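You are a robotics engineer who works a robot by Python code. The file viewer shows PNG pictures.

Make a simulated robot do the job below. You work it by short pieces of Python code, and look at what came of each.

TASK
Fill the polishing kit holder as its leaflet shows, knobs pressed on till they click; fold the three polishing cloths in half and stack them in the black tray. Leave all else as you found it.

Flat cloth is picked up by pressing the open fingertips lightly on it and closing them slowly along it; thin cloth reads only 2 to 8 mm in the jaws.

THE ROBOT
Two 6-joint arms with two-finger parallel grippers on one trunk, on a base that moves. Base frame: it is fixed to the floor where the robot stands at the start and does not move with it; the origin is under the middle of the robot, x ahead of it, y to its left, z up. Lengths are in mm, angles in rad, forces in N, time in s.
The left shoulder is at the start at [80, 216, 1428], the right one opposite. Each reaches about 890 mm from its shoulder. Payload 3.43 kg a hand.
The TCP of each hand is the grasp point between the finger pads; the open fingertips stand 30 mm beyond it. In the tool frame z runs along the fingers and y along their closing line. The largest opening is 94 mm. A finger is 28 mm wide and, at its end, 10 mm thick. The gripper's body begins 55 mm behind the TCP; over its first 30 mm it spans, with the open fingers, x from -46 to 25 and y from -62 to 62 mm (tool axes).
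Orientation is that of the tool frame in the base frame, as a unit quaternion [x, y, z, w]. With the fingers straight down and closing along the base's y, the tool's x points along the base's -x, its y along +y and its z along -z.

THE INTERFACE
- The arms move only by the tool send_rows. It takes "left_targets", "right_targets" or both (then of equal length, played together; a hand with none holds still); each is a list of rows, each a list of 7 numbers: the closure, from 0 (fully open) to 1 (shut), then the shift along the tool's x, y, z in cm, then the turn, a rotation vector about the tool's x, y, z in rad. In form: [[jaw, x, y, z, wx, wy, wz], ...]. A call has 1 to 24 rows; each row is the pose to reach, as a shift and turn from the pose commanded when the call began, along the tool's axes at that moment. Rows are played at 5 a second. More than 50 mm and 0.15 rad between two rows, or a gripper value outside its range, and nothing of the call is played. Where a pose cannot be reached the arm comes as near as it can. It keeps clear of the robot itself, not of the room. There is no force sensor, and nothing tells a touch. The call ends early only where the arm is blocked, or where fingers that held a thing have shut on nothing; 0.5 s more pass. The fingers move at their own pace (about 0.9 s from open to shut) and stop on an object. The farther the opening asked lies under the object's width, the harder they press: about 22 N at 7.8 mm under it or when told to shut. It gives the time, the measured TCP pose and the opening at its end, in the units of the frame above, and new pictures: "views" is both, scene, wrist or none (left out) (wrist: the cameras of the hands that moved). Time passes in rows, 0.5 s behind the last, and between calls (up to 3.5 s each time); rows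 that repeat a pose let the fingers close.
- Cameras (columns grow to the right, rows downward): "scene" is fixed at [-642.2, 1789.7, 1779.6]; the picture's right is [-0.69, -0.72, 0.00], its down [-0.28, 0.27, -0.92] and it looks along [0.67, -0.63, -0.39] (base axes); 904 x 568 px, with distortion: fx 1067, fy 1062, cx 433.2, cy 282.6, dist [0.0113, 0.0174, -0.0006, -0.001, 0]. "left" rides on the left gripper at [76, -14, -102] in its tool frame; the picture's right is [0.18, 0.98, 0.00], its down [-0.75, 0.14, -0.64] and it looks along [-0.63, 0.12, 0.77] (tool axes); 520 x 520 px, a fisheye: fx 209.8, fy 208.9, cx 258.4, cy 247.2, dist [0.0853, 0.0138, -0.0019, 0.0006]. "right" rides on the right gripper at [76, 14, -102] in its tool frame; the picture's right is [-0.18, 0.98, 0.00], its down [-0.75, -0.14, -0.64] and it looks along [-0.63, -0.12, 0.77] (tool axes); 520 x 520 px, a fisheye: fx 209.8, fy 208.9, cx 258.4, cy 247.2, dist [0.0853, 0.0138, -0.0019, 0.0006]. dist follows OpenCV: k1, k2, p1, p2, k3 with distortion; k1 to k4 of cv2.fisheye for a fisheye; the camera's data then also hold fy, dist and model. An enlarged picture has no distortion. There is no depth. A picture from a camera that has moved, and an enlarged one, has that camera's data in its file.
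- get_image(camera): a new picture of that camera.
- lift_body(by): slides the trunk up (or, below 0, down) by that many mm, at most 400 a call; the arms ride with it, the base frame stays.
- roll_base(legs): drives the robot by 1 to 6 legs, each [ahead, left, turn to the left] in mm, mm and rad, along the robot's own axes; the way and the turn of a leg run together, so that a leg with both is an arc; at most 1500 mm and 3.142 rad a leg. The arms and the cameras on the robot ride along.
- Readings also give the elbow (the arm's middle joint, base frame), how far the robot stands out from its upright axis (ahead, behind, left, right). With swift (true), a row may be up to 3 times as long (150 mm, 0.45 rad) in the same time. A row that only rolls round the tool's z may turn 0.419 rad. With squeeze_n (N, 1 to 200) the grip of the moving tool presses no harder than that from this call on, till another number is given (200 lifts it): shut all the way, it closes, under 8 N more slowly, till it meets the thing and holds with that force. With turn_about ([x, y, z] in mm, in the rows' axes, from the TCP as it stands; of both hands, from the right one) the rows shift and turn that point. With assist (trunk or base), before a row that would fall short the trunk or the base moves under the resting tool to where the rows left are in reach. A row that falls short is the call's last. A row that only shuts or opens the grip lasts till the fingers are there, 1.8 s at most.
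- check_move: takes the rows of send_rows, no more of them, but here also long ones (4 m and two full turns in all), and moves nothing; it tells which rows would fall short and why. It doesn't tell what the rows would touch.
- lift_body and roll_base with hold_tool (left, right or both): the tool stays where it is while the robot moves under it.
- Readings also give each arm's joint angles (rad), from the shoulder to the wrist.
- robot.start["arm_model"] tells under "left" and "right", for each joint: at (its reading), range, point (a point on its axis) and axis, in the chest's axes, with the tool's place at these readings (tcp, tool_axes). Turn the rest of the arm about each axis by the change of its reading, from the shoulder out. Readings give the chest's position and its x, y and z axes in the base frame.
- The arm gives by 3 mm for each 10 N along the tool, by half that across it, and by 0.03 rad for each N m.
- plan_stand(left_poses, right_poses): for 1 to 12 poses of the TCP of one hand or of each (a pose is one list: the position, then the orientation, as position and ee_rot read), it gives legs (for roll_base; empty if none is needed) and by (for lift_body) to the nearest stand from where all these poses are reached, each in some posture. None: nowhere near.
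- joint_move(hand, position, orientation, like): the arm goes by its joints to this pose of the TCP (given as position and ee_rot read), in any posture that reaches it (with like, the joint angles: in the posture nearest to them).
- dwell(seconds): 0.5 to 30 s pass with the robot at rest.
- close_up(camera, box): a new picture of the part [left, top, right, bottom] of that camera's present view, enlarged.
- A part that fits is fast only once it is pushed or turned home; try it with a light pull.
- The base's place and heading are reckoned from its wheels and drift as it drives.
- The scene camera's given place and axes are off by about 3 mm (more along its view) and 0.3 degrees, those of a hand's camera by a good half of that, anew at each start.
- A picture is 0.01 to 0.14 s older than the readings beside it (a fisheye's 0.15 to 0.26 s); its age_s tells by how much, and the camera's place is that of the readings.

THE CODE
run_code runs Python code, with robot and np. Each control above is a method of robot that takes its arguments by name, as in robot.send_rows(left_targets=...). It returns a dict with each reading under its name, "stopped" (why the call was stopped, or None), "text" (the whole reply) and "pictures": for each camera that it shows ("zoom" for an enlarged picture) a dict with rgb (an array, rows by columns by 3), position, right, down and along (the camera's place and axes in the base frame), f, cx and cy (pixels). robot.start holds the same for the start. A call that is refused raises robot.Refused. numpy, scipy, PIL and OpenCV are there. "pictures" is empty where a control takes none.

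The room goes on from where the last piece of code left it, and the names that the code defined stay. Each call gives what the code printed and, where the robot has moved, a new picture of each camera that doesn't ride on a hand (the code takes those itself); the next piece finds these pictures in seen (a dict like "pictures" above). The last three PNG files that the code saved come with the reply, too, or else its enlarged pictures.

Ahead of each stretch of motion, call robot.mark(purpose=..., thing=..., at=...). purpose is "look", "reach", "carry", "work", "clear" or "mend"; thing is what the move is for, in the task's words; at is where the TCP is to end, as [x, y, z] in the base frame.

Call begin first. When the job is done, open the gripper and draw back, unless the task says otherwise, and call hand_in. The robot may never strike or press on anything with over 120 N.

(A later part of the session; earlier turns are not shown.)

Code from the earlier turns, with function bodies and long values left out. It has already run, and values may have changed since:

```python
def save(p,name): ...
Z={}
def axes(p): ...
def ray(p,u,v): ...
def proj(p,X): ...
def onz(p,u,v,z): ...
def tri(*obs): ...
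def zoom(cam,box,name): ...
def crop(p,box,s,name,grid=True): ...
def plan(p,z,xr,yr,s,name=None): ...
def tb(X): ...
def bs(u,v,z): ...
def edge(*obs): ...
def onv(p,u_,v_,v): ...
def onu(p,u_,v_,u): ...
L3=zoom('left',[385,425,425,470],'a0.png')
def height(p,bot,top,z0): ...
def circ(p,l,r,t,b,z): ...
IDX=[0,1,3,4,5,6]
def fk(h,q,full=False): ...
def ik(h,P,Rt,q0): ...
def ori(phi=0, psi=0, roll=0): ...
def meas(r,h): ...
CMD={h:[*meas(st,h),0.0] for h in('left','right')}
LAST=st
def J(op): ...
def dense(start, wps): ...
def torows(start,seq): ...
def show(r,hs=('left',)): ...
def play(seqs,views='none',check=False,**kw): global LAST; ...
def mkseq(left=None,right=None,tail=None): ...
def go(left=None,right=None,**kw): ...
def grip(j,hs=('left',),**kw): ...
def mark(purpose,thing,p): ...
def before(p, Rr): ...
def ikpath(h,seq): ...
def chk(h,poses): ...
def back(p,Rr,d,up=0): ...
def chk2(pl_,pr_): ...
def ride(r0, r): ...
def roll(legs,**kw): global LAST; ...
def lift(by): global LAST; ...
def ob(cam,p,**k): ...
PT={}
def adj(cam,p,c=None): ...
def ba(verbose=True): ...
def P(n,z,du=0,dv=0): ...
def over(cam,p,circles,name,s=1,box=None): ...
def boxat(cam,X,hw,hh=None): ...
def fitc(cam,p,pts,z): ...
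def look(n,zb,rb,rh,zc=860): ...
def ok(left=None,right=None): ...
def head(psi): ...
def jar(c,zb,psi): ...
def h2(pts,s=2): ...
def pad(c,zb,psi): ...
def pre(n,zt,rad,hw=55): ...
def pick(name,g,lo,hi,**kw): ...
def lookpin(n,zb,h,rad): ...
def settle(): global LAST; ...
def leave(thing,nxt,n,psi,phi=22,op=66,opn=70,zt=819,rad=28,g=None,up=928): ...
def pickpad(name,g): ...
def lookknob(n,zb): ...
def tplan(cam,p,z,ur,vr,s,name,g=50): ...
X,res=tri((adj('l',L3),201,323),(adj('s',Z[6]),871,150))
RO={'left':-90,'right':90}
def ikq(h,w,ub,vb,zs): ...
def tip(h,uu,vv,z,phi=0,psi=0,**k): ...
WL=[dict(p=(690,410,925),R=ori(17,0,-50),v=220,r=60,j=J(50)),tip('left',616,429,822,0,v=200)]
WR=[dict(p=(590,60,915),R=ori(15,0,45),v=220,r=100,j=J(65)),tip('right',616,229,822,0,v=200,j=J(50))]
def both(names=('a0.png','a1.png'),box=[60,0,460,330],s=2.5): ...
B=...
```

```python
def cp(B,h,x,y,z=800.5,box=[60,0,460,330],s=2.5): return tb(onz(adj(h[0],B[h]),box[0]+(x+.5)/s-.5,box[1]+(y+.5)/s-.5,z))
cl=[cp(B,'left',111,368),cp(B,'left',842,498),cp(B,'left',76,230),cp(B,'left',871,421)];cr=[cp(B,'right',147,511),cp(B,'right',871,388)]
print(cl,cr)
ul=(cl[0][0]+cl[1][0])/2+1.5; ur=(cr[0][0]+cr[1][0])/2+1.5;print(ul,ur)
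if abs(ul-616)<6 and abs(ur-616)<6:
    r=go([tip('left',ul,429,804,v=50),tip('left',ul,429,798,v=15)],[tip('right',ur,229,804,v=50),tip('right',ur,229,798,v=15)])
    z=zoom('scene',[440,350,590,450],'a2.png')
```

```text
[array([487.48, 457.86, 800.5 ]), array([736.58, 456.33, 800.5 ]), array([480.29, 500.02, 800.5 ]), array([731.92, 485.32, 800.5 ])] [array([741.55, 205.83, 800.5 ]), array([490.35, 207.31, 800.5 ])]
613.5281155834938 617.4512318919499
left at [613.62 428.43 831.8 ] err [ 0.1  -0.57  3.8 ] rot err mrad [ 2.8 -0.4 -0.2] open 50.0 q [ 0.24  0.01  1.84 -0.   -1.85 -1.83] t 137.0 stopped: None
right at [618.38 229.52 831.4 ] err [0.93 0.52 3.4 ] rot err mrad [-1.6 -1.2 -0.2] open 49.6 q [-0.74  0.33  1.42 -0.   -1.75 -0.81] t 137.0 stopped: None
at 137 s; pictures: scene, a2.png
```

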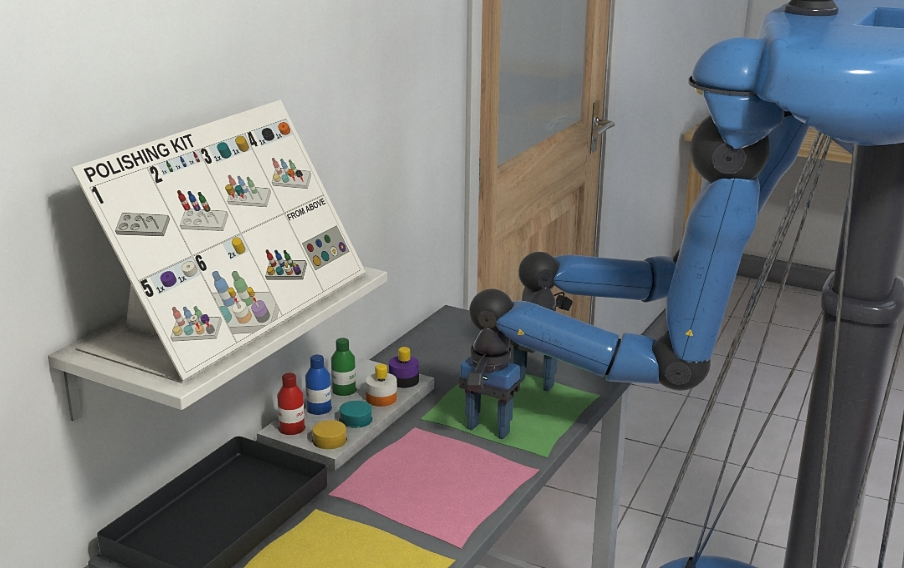

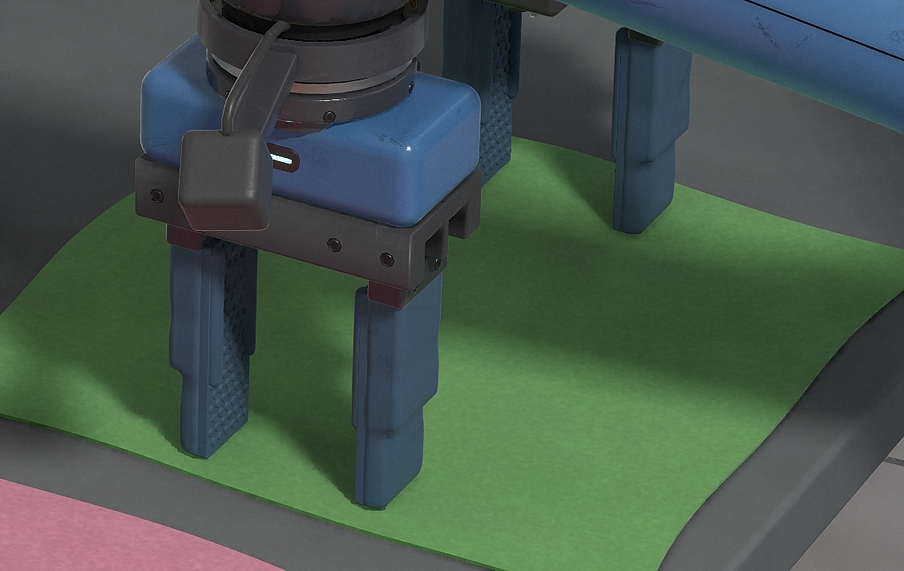

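```python
def pinch(o0,dz=0):
    ops=list(np.arange(o0-5,0,-5.))+[0,0]
    return play({h:[(CMD[h][0]+[0,0,dz],CMD[h][1],J(o)) for o in ops] for h in ('left','right')})
mark('work','green cloth',CMD['left'][0])
r=pinch(50,1.2)
B=both()
z=zoom('scene',[400,320,640,470],'a2.png')
```

```text
left at [613.18 428.35 831.9 ] err [-0.34 -0.65  2.7 ] rot err mrad [ 3.6 -4.8  4.2] open 2.5 q [ 0.24  0.    1.84 -0.   -1.84 -1.83] t 141.2 stopped: None
right at [617.6  229.34 831.4 ] err [0.15 0.34 2.2 ] rot err mrad [ 0.  0. -3.] open 2.5 q [-0.74  0.33  1.42  0.   -1.75 -0.81] t 141.2 stopped: None
at 141 s; pictures: scene, a0.png, a1.png, a2.png
```

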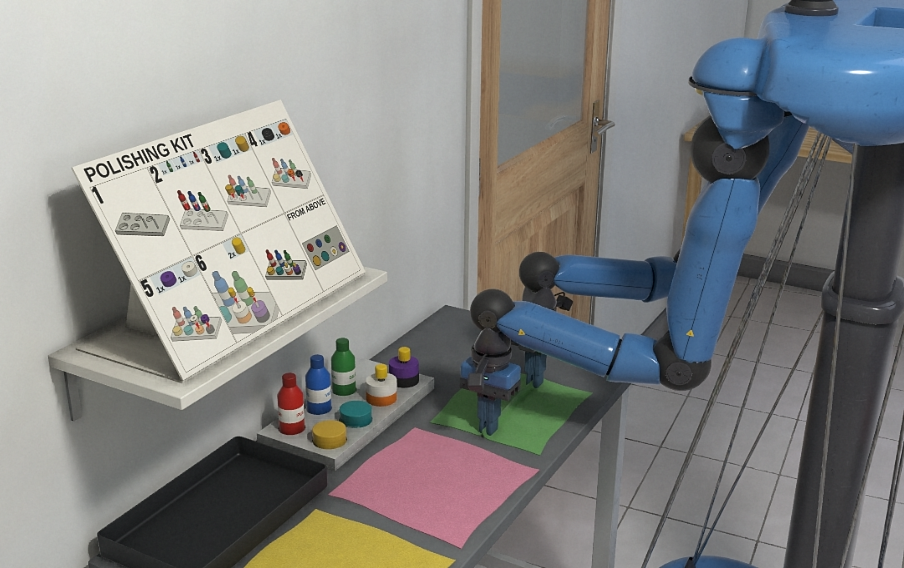

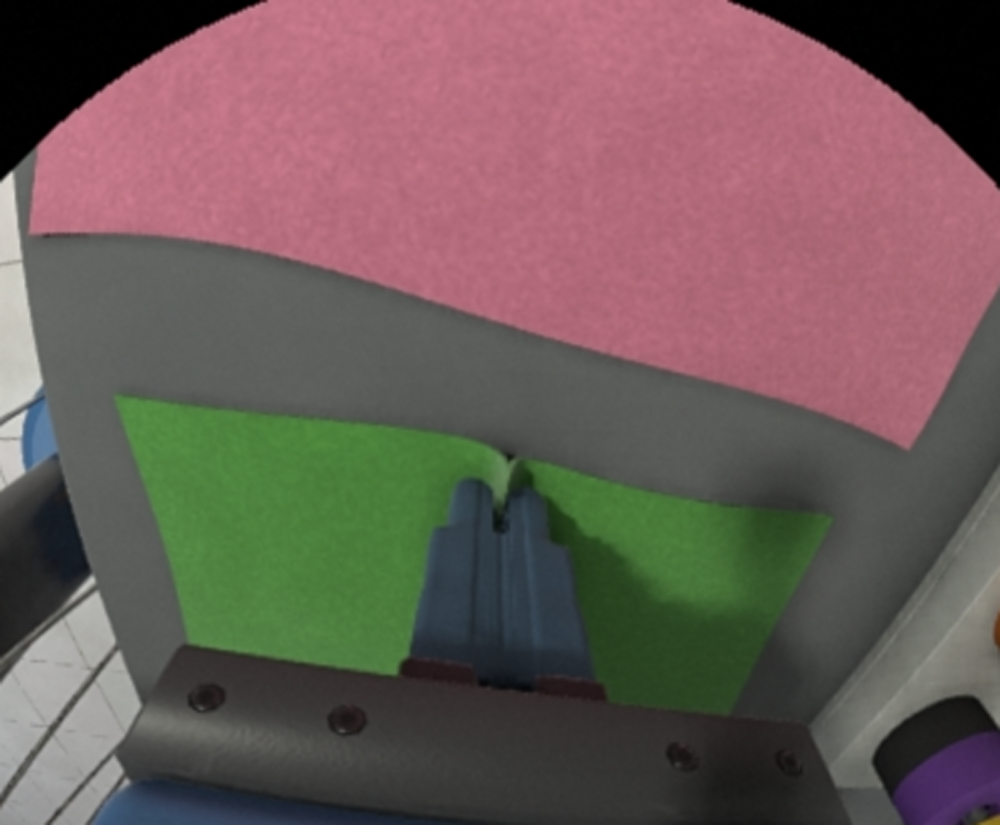

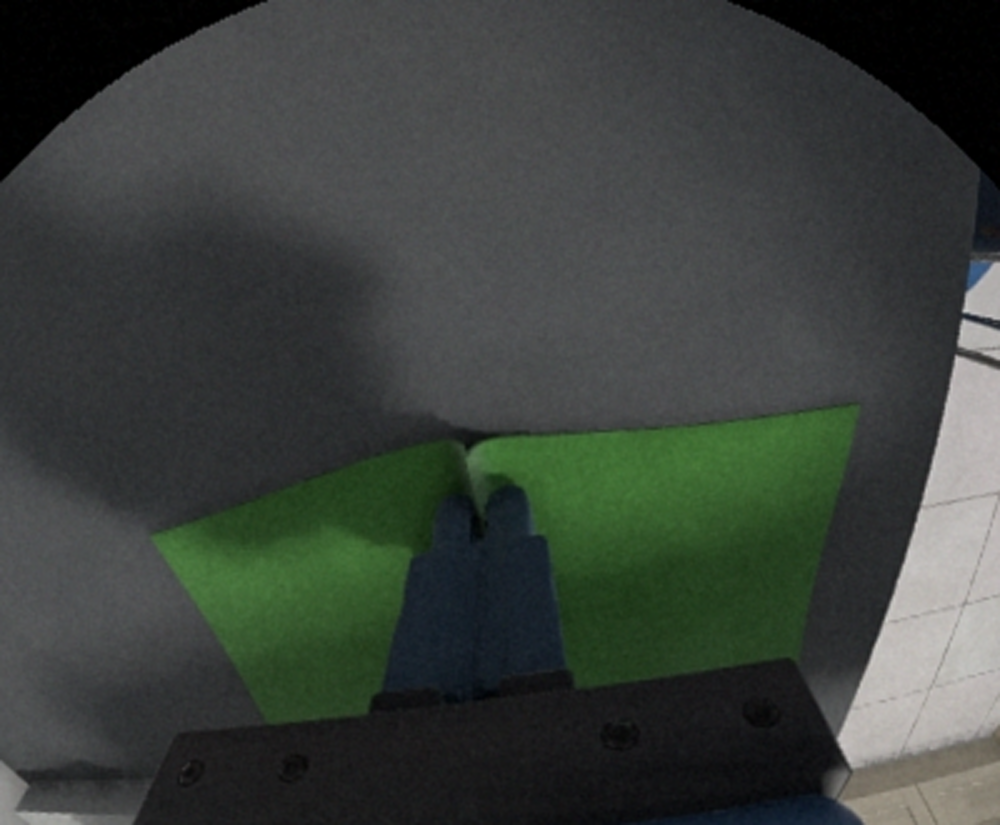

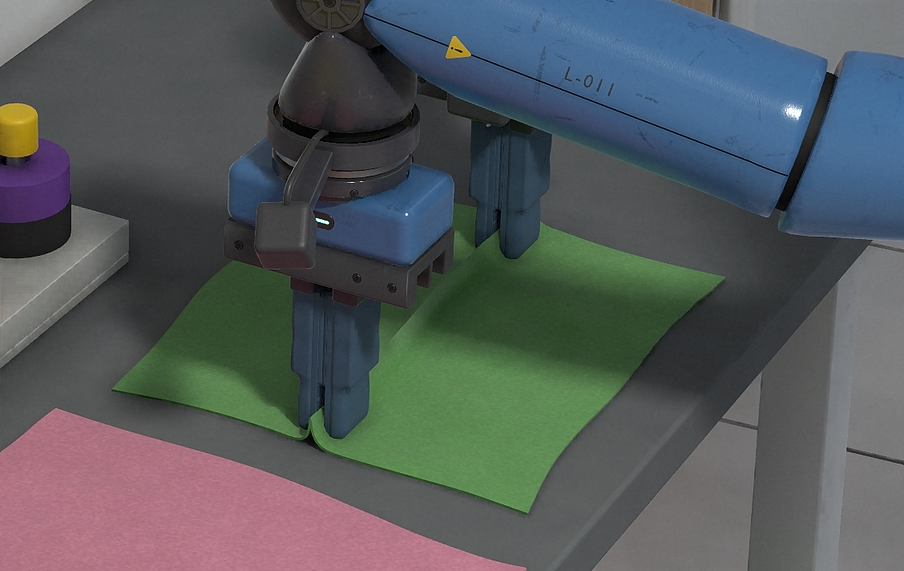

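```python
print([cp(B,'left',116,394),cp(B,'left',832,517)],[cp(B,'right',152,535),cp(B,'right',859,405)])
def liftpath(h,u0,v0,v1,uend=655):
    return [tip(h,u0,v0,835,6,v=70,r=15,j=1),tip(h,u0,v1,905,28,v=130,r=25),tip(h,uend,v1,960,45,v=130)]
WL=liftpath('left',ul,429,430);WR=liftpath('right',ur,229,228)
if ok(WL,WR):
    mark('work','green cloth',WL[-1]['p'])
    r=go(WL,WR);settle()
    B=both()
    z=zoom('scene',[380,240,680,450],'a2.png')
```

```text
[array([501.27, 456.25, 800.5 ]), array([717.32, 455.94, 800.5 ])] [array([726.24, 206.88, 800.5 ]), array([508.88, 205.33, 800.5 ])]
left at [633.34 429.23 982.5 ] err [-0.45 -0.77  1.29] rot err mrad [ 0.   5.8 -0.2] open 2.5 q [ 0.39 -0.24  2.38  0.28 -1.42 -1.91] t 144.1 stopped: None
right at [633.89 228.75 982.2 ] err [0.1  0.75 0.99] rot err mrad [-2.4 -1.5 -0.8] open 2.5 q [-0.98  0.16  1.95 -0.64 -1.6  -0.77] t 144.1 stopped: None
at 146 s; pictures: scene, a0.png, a1.png, a2.png
```

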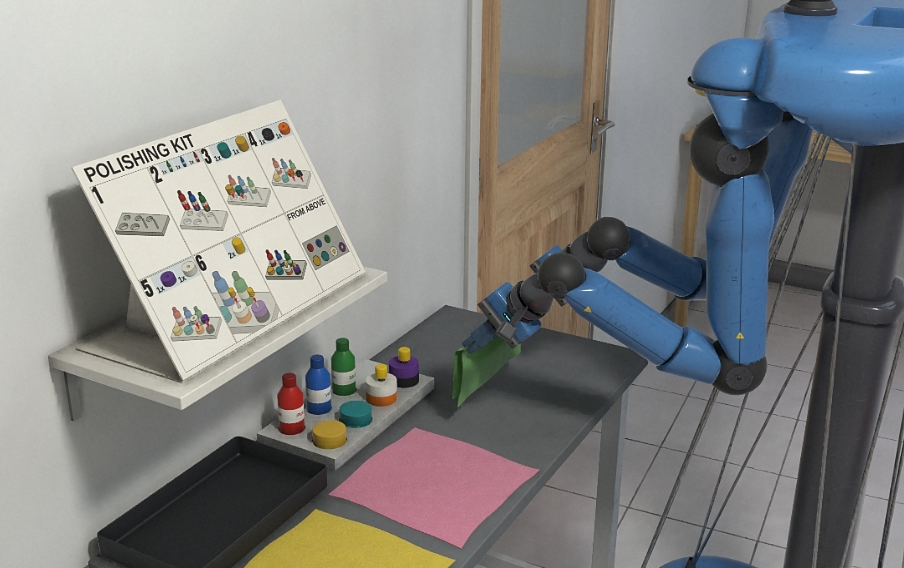

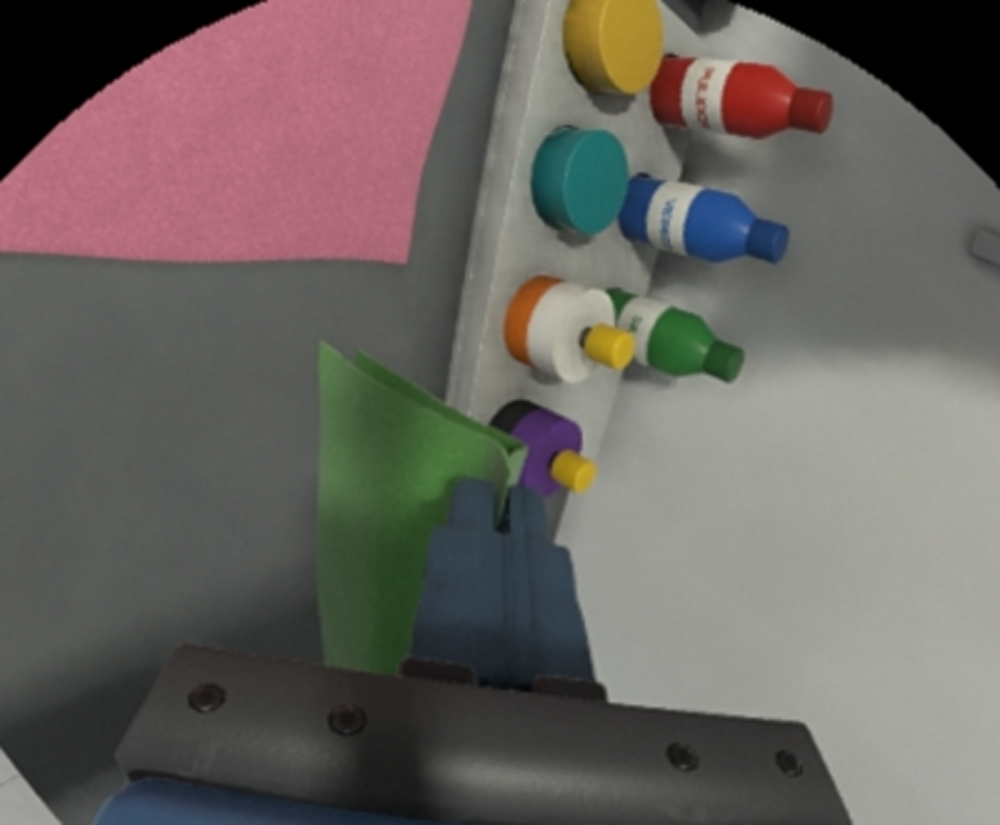

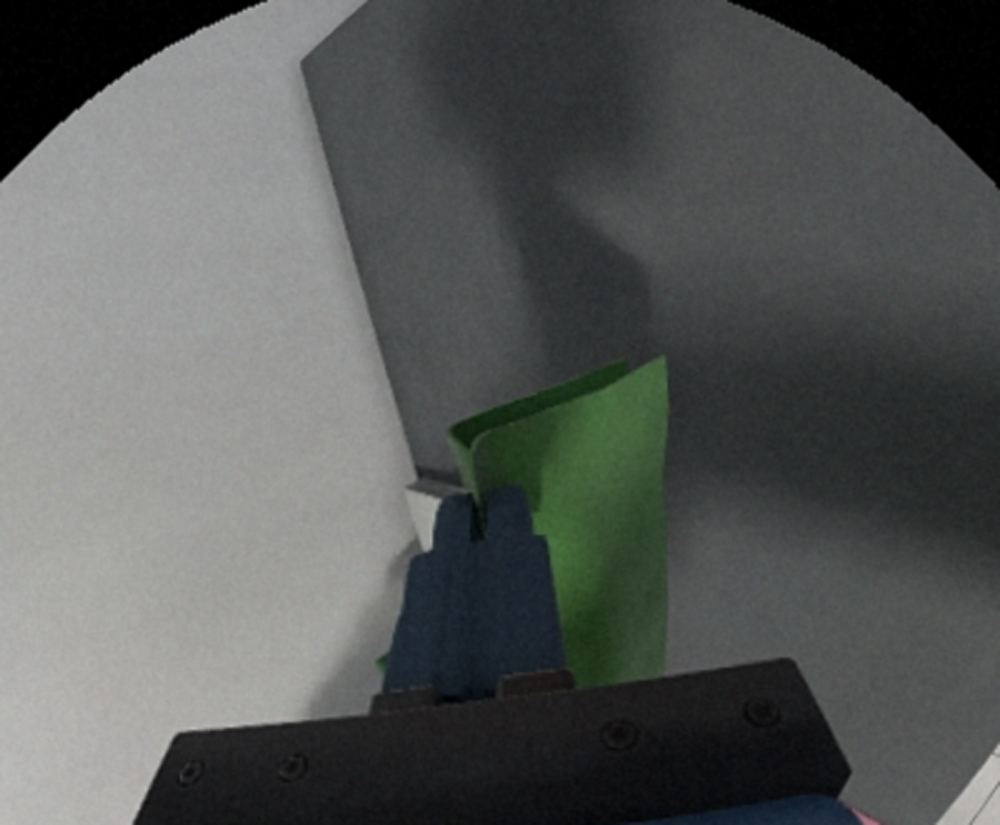

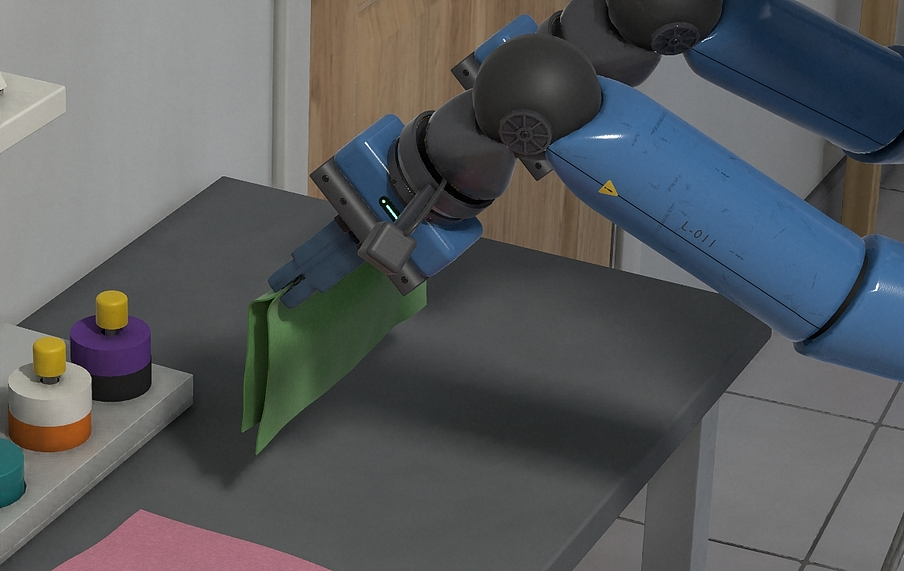

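```python
def px(B,h,x,y,box=[60,0,460,330],s=2.5): return (adj(h[0],B[h]),box[0]+(x+.5)/s-.5,box[1]+(y+.5)/s-.5)
for a,b in [((321,341),(257,455)),((357,351),(242,432))]:
    X,res=tri(px(B,'left',*a),(adj('s',z),*b));print(tb(X),res)
mark('carry','green cloth',(800,968,835))
r=roll([[9,555,0]]);settle()
print(LAST['robot x, y, heading'],tb(LAST['chest position']),LAST['chest axes'])
B=both(box=[0,0,520,400],s=2)
```

```text
[659.75 457.66 848.84] [0.5, 0.5]
[670.93 455.64 860.77] [1.8, 1.8]
left at [625.21 988.1  981.2 ] err [-1.   -0.3   0.41] rot err mrad [-3.7 -4.  -2.9] open 2.5 q [ 0.39 -0.24  2.38  0.29 -1.4  -1.92] t 149.2 stopped: None
right at [627.83 787.22 981.7 ] err [-0.12  0.82  0.56] rot err mrad [-1.5  0.9  1.1] open 2.5 q [-0.98  0.16  1.95 -0.63 -1.6  -0.77] t 149.2 stopped: None
[-6.6, 697.7, 0.305] [ 189.18  675.24 1347.4 ]
[-6.5, 697.4, 0.305] [ 189.46  673.7  1347.4 ] [[0.9529, 0.3034, 0.0], [-0.3034, 0.9529, -0.0008], [-0.0002, 0.0008, 1.0]]
at 150 s; pictures: scene, a0.png, a1.png
```

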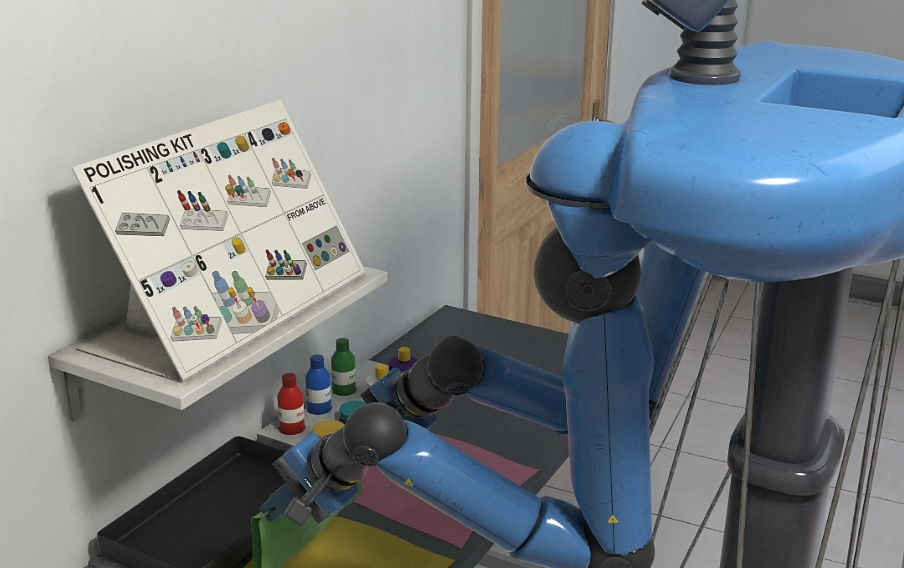

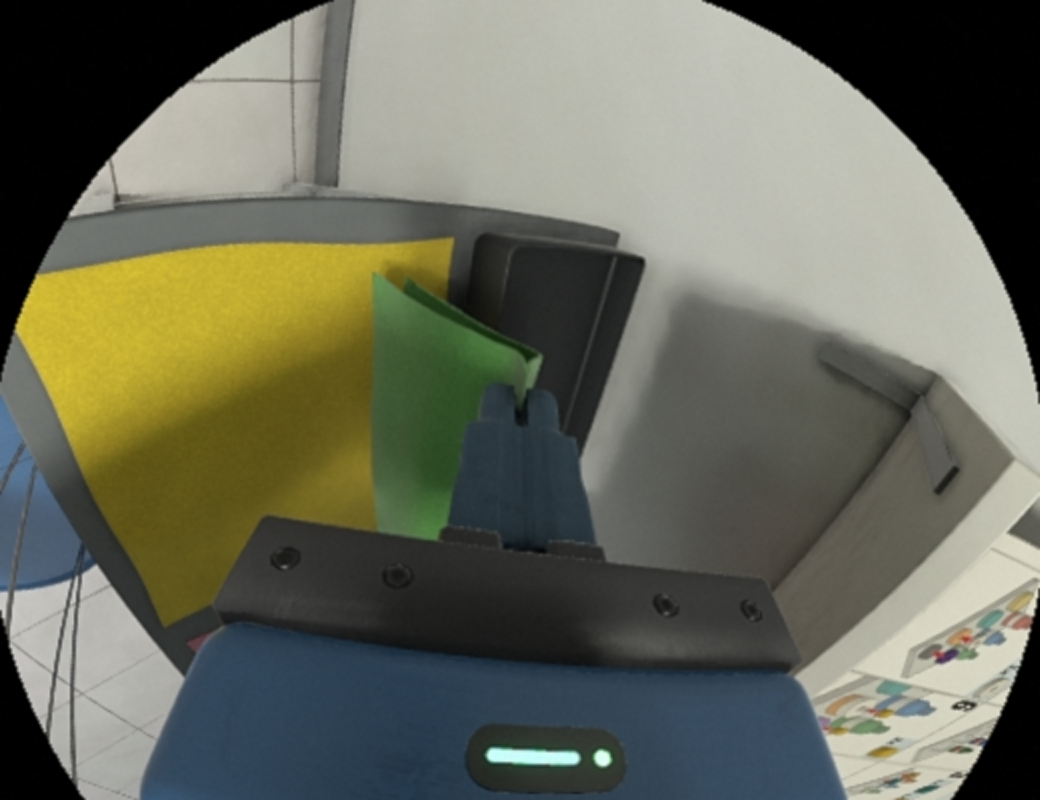

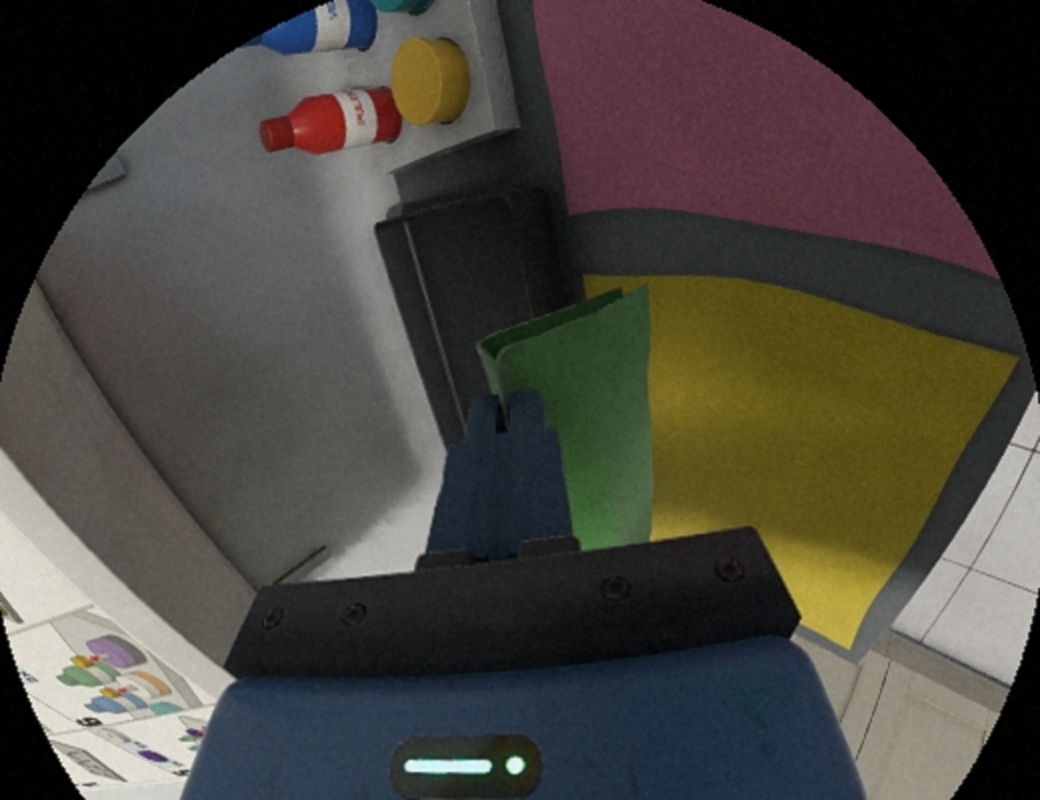

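```python
bx=[0,0,520,400]
obs=[('right',(496,131),822.3,PT['hFL'][:2]),('right',(388,173),822.3,PT['hBL'][:2]),('right',(567,215),800.5,(745.3,732.4)),('right',(585,277),800.5,(740.3,774.8)),('right',(1019,357),800.5,(489.3,776.8)),('left',(164,627),800.5,(489.3,776.8)),
('right',(377,229),837,(945,709)),('left',(642,259),837,(945.5,1027)),('left',(508,247),837,(761,1025))]
Aa=[];Bb=[]
for h,q,zz,w in obs:
    c=cp(B,h,*q,zz,bx,2);print(h,c,np.array(w),c[:2]-w);Aa.append(np.array(w));Bb.append(c[:2])
print('yellow far-left',cp(B,'left',454,237,800.5,bx,2),'near-left',cp(B,'right',850,648,800.5,bx,2))
print('shelf',onv(adj('l',B['left']),1012/2,458/2,1045))
```

```text
right [775.92 668.64 822.3 ] [776.1  668.79] [-0.18 -0.14]
right [921.19 668.59 822.3 ] [938.82 669.31] [-17.63  -0.73]
right [745.99 731.09 800.5 ] [745.3 732.4] [ 0.69 -1.31]
right [737.1  774.61 800.5 ] [740.3 774.8] [-3.2  -0.19]
right [484.76 776.14 800.5 ] [489.3 776.8] [-4.54 -0.66]
left [484.62 780.11 800.5 ] [489.3 776.8] [-4.68  3.31]
right [943.94 714.69 837.  ] [945 709] [-1.06  5.69]
left [ 932.83 1028.82  837.  ] [ 945.5 1027. ] [-12.67   1.82]
left [ 752.15 1026.81  837.  ] [ 761 1025] [-8.85  1.81]
yellow far-left [ 736.22 1025.63  800.5 ] near-left [ 485.77 1022.52  800.5 ]
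shelf [ 725.89 1045.   1111.98]
at 150 s; pictures: none, as the robot has not moved
```

```python
CMD['left'][0]=CMD['left'][0]+[-.6,-1.5,0];CMD['right'][0]=CMD['right'][0]+[0,-1,0];show(LAST,('left','right'))
def laypath(h,vv,dz=0,u0=912):
    return [tip(h,790,vv,962+dz*0.3,56,v=150,r=40,j=1),tip(h,u0,vv,922+dz,58,v=110,r=8),tip(h,u0-12,vv,902+dz,56,v=50,r=10),tip(h,u0-72,vv,842+dz,40,v=70,r=15),tip(h,u0-100,vv,811+dz,24,v=60)]
WL=laypath('left',970);WR=laypath('right',768)
s=mkseq(WL,WR)
for h in s:
    o=ikpath(h,s[h]);print(h,len(o),min(x[2] for x in o),min(np.hypot(max(0,728-x[4][0]),max(0,1112-x[4][2])) for x in o))
if ok(WL,WR):
    mark('carry','green cloth',WL[-1]['p'])
    r=go(WL,WR);settle()
    B=both(box=[0,0,520,400],s=2)
    z=zoom('scene',[80,400,350,568],'a2.png')
```

```text
left at [625.27 986.52 981.4 ] err [-0.34 -0.38  0.61] rot err mrad [-2.3 -2.9 -2.2] open 2.5 q [ 0.39 -0.24  2.38  0.29 -1.4  -1.92] t 149.7 stopped: None
right at [628.04 785.8  981.7 ] err [0.09 0.4  0.56] rot err mrad [-1.5  0.9  1.1] open 2.5 q [-0.98  0.16  1.95 -0.63 -1.6  -0.77] t 149.7 stopped: None
left 28 0.22790334068217177 67.64974074198157
right 28 0.4582370062738126 67.48657171995988
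left at [800.7  968.34 839.6 ] err [ 0.9  -1.66  1.19] rot err mrad [-3.9 -7.8 -4.7] open 2.5 q [ 0.15  0.29  1.45  0.08 -1.32 -1.75] t 157.1 stopped: None
right at [800.09 768.19 838.3 ] err [ 0.3   0.19 -0.11] rot err mrad [1.4 2.6 5. ] open 2.5 q [-0.58  0.55  1.04 -0.24 -1.25 -0.93] t 157.1 stopped: None
at 158 s; pictures: scene, a0.png, a1.png, a2.png
```

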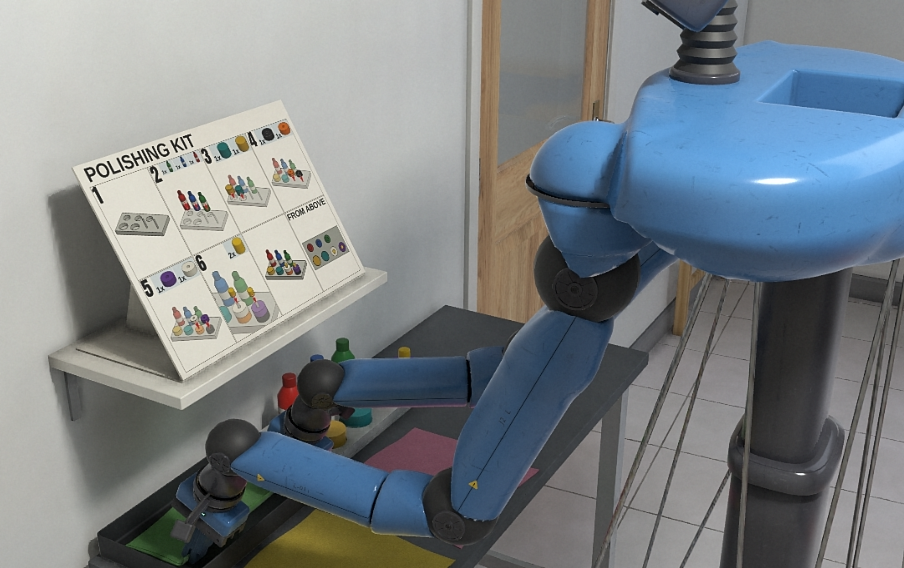

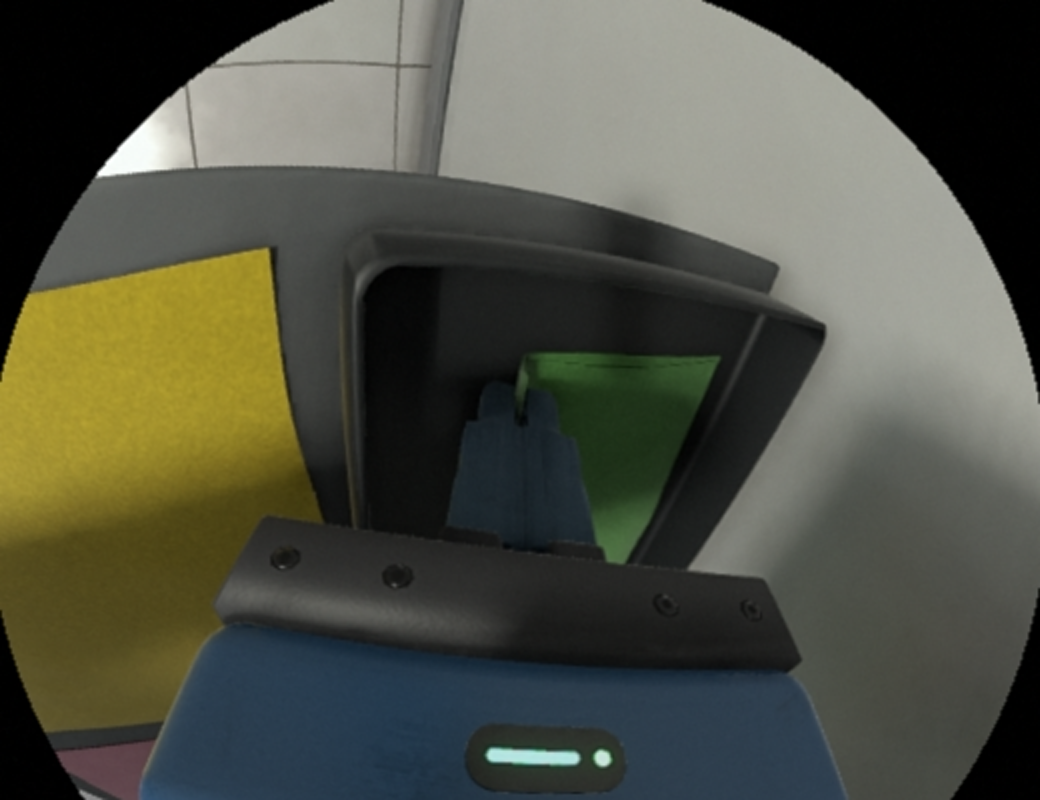

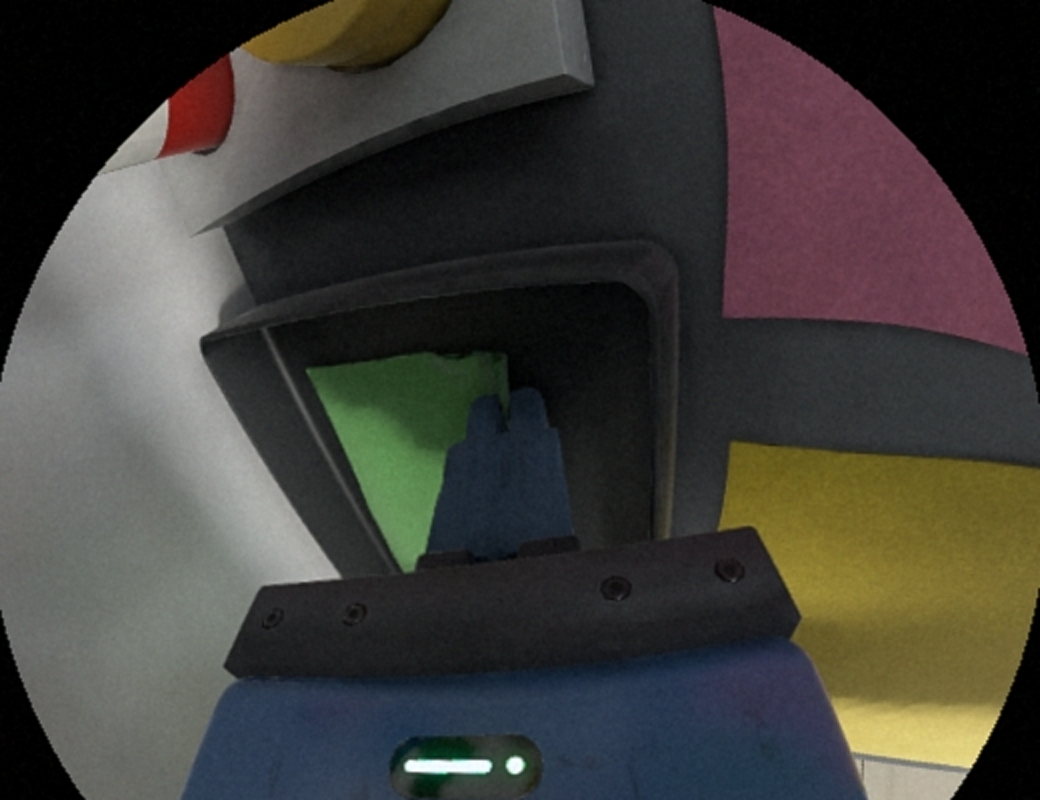

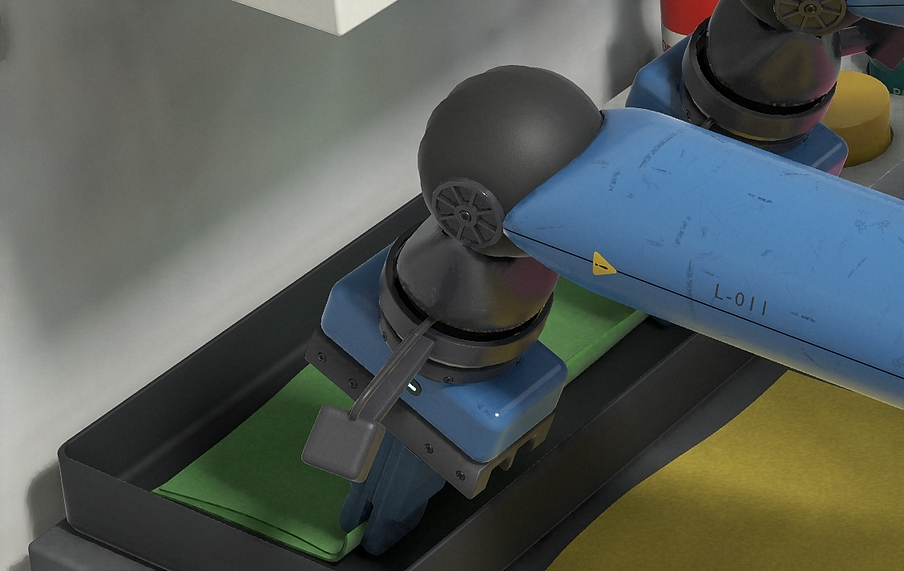

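```python
def outpath(h,vv,dz,u1,v1,u0=812):
    return [tip(h,u0-7,vv,821+dz,24,v=40,r=5,j=J(18)),tip(h,u0-20,vv,872,22,v=120,r=20,j=J(20)),tip(h,700,(vv+v1)/2,872,15,v=200,r=50,j=J(45)),tip(h,u1,v1,822,0,v=160,j=J(50))]
def release(dz=0):
    return play({h:[(CMD[h][0]+[0,0,1.5],CMD[h][1],J(18))]*2 for h in ('left','right')})
WL=outpath('left',970,0,612,995);WR=outpath('right',768,0,612,795)
if ok(WL,WR):
    mark('clear','green cloth',WL[1]['p'])
    release()
    mark('reach','yellow cloth',(612,995,829))
    r=go(WL,WR);show(settle(),('left','right'))
    B=both(box=[0,0,520,400],s=2)
    z=zoom('scene',[80,400,350,568],'a2.png')
```

```text
left at [800.1  968.41 840.9 ] err [ 0.3  -1.59  0.99] rot err mrad [-3.9 -7.8 -4.7] open 17.4 q [ 0.15  0.29  1.45  0.08 -1.32 -1.75] t 158.6 stopped: None
right at [800.26 768.04 840.1 ] err [0.46 0.04 0.19] rot err mrad [1.7 2.8 3.4] open 17.4 q [-0.58  0.55  1.04 -0.24 -1.25 -0.93] t 158.6 stopped: None
left at [612.15 994.41 852.9 ] err [ 0.15 -0.59  0.9 ] rot err mrad [-7.6 -3.2 -3. ] open 50.4 q [ 0.27  0.04  1.87  0.01 -1.91 -1.87] t 160.9 stopped: None
right at [612.48 794.61 852.9 ] err [ 0.48 -0.39  0.9 ] rot err mrad [ 2.8 -0.4 -0.2] open 50.6 q [-0.76  0.35  1.46  0.   -1.81 -0.79] t 160.9 stopped: None
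left at [612.25 994.38 852.9 ] err [ 0.25 -0.62  0.9 ] rot err mrad [-7.6 -3.2 -3. ] open 50.4 q [ 0.27  0.04  1.87  0.01 -1.91 -1.87] t 161.4 stopped: None
right at [612.68 794.56 853.  ] err [ 0.68 -0.44  1.  ] rot err mrad [ 2.8 -0.4 -0.2] open 50.6 q [-0.76  0.35  1.46  0.   -1.81 -0.79] t 161.4 stopped: None
at 161 s; pictures: scene, a0.png, a1.png, a2.png
```

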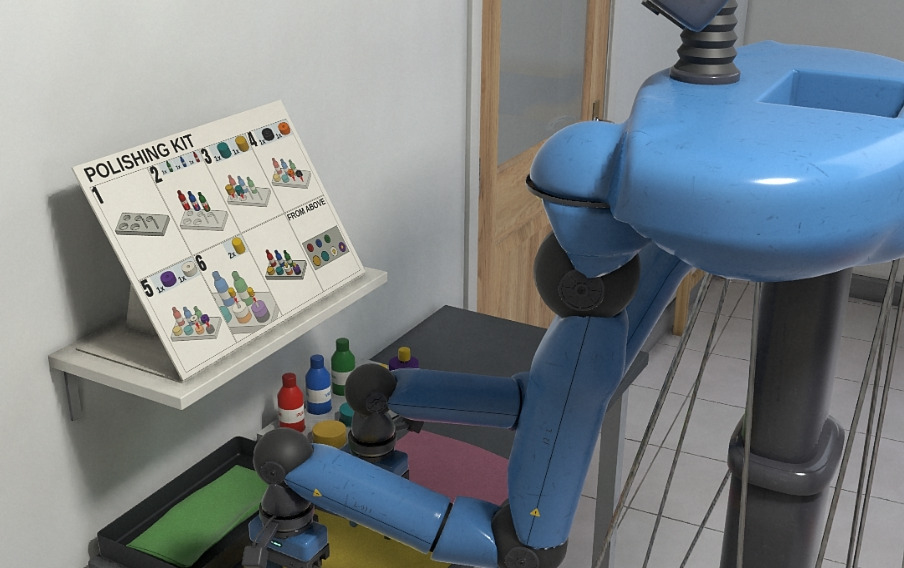

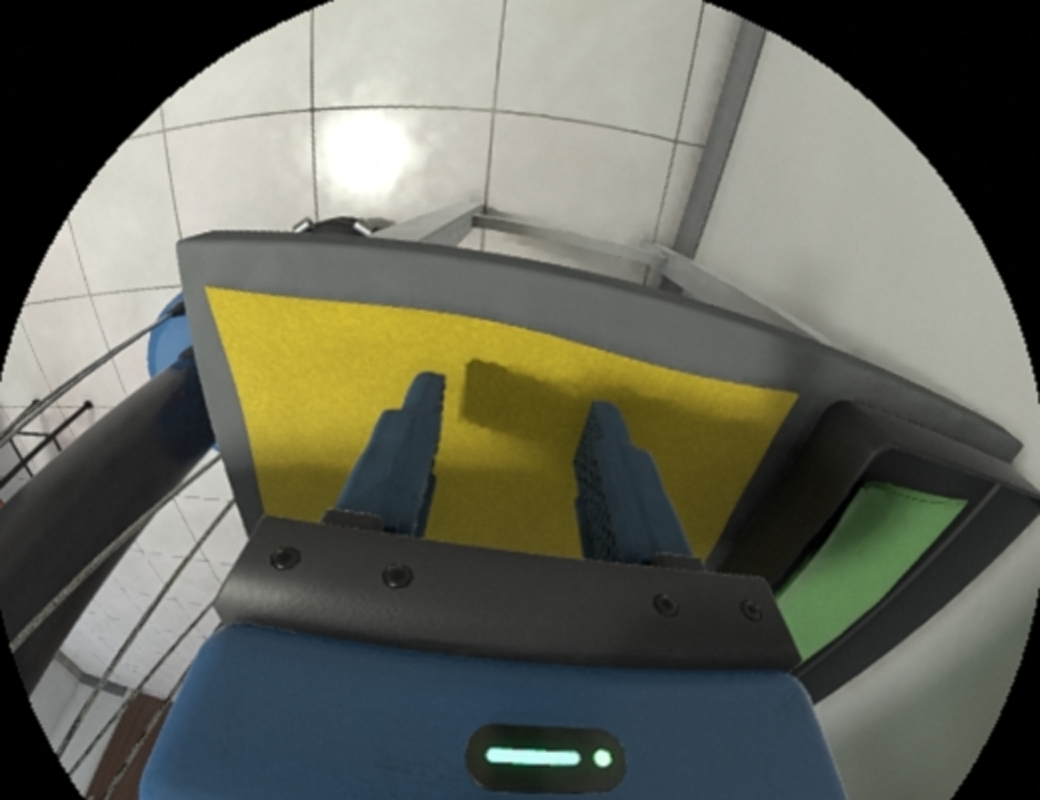

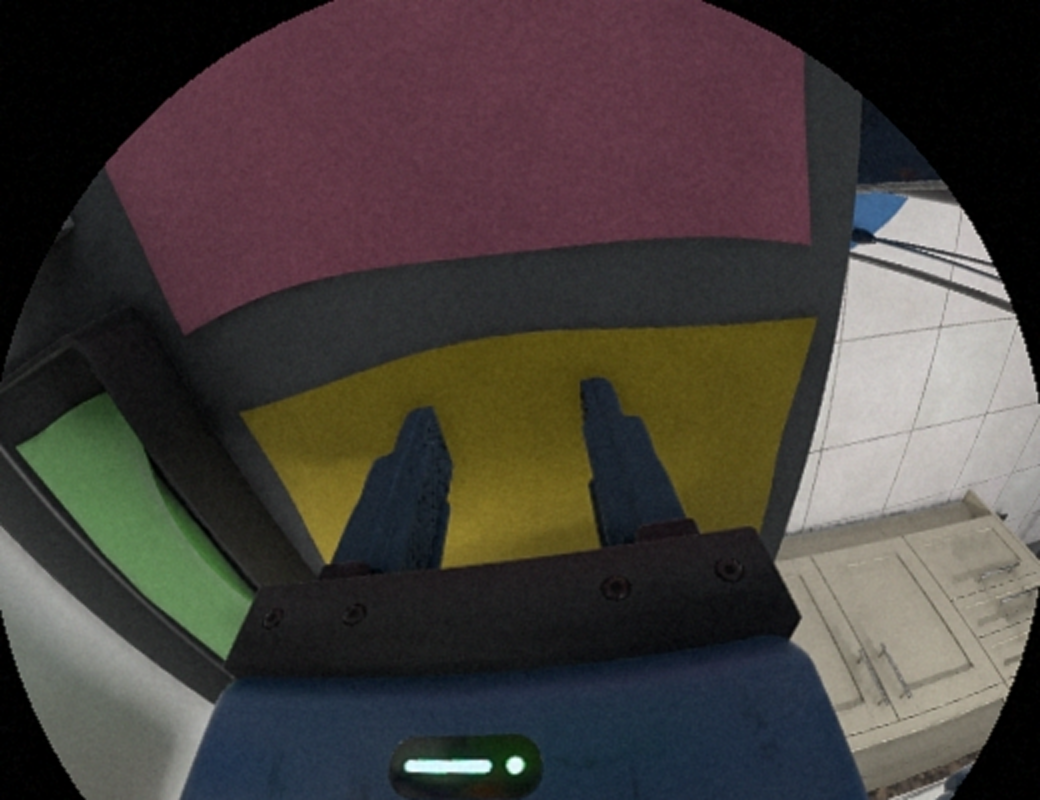

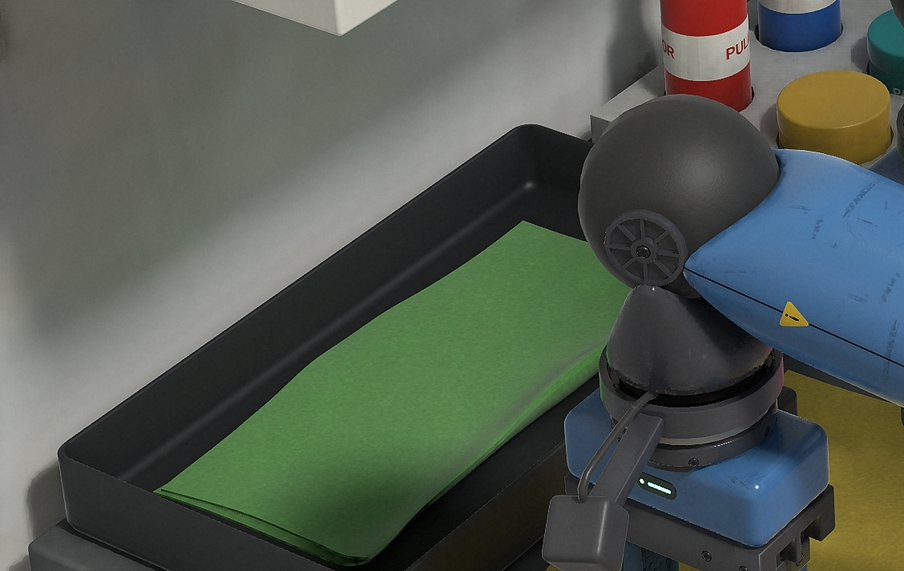

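```python
cl=[cp(B,'left',205,287,800.5,bx,2),cp(B,'left',798,393,800.5,bx,2)];cr=[cp(B,'right',240,413,800.5,bx,2),cp(B,'right',816,318,800.5,bx,2)]
print(cl,cr,'pink',cp(B,'right',185,335,800.5,bx,2),cp(B,'right',810,245,800.5,bx,2))
print('edges mid',cp(B,'left',520,327,800.5,bx,2),cp(B,'right',505,333,800.5,bx,2))
z=zoom('scene',[120,455,280,568],'a2.png')
tplan('s',robot.get_image(camera='scene')['pictures']['scene'],805,[740,960],[690,1050],2.5,'a0.png');
zoom('right',[30,190,140,330],'a1.png');
```

```text
[array([ 483.16, 1026.6 ,  800.5 ]), array([ 734.98, 1024.12,  800.5 ])] [array([737.61, 773.76, 800.5 ]), array([485.07, 776.5 , 800.5 ])] pink [743.87 731.98 800.5 ] [491.96 746.96 800.5 ]
edges mid [ 608.85 1023.57  800.5 ] [611.29 767.36 800.5 ]
at 161 s; pictures: a2.png, a0.png, a1.png
```

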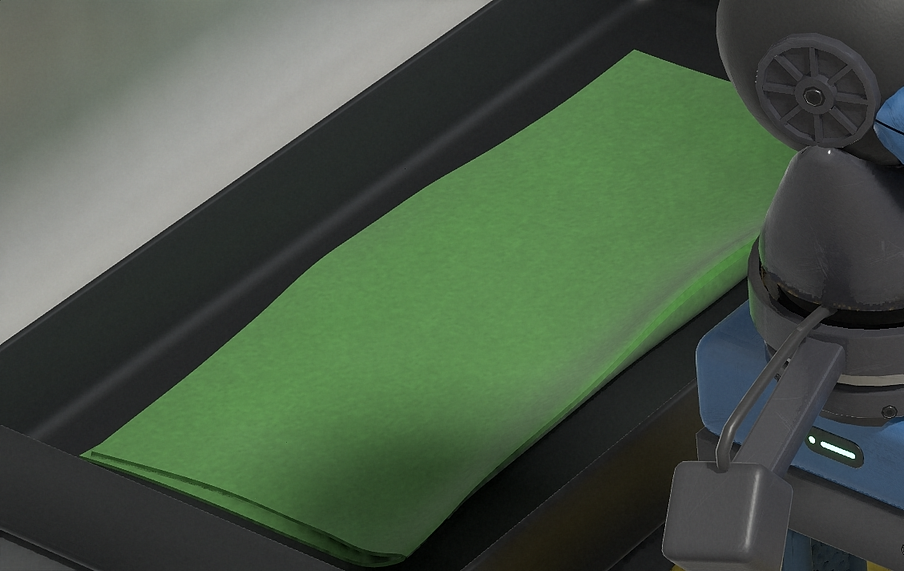

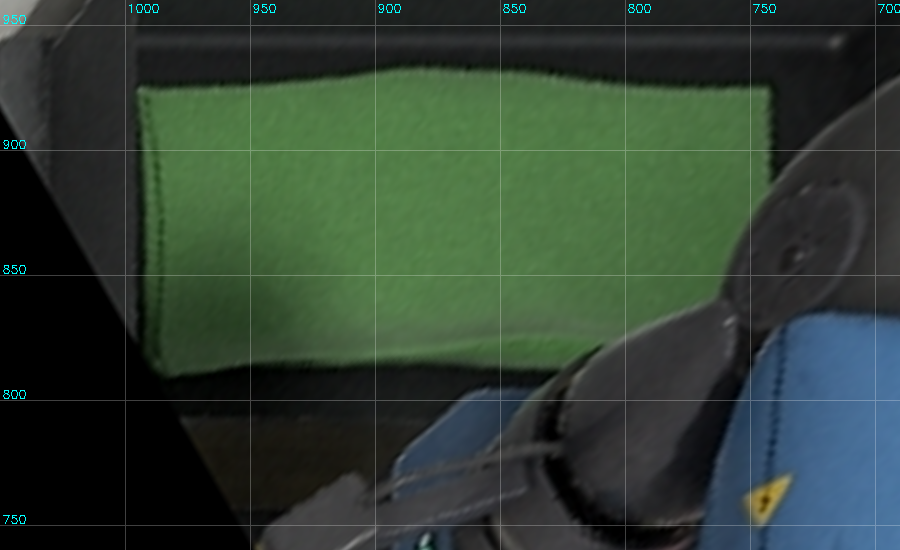

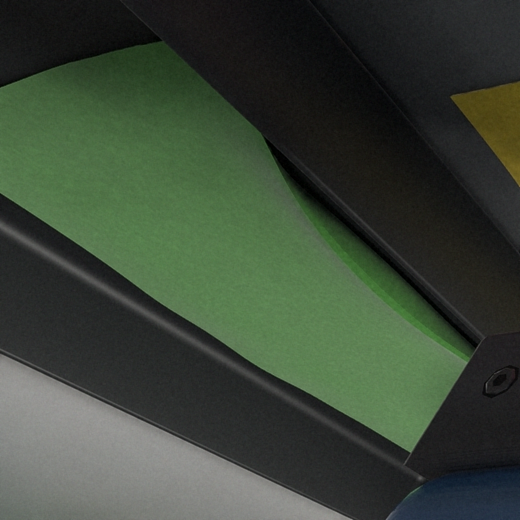

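```python
ul,ur=609.5,611.8;vl,vr=997.5,793.5
r=go([tip('left',ul,vl,804,v=50),tip('left',ul,vl,798.3,v=15)],[tip('right',ur,vr,804,v=50),tip('right',ur,vr,798.3,v=15)])
ez=[meas(r,h)[0][2]-CMD[h][0][2] for h in ('left','right')]
if min(ez)>2.2 and max(ez)<5.5:
    mark('work','yellow cloth',CMD['left'][0])
    r=pinch(50,0)
B=both(box=bx,s=2)
```

```text
left at [609.46 996.24 831.8 ] err [-0.04 -1.26  3.5 ] rot err mrad [-0.4 -2.8 -3. ] open 50.4 q [ 0.28  0.02  1.82  0.   -1.84 -1.87] t 163.1 stopped: None
right at [611.93 793.42 831.6 ] err [ 0.13 -0.08  3.3 ] rot err mrad [ 4.  -2.  -0.2] open 49.1 q [-0.76  0.34  1.4   0.   -1.74 -0.79] t 163.1 stopped: None
left at [610.21 996.33 831.8 ] err [ 0.71 -1.17  3.5 ] rot err mrad [  1.2 -11.6  -4.6] open 2.5 q [ 0.28  0.02  1.82  0.   -1.84 -1.87] t 168.5 stopped: None
right at [611.86 793.55 831.5 ] err [0.06 0.05 3.2 ] rot err mrad [ 2.8 -0.4 -0.2] open 2.5 q [-0.76  0.34  1.4   0.   -1.74 -0.79] t 168.5 stopped: None
at 169 s; pictures: scene, a0.png, a1.png
```

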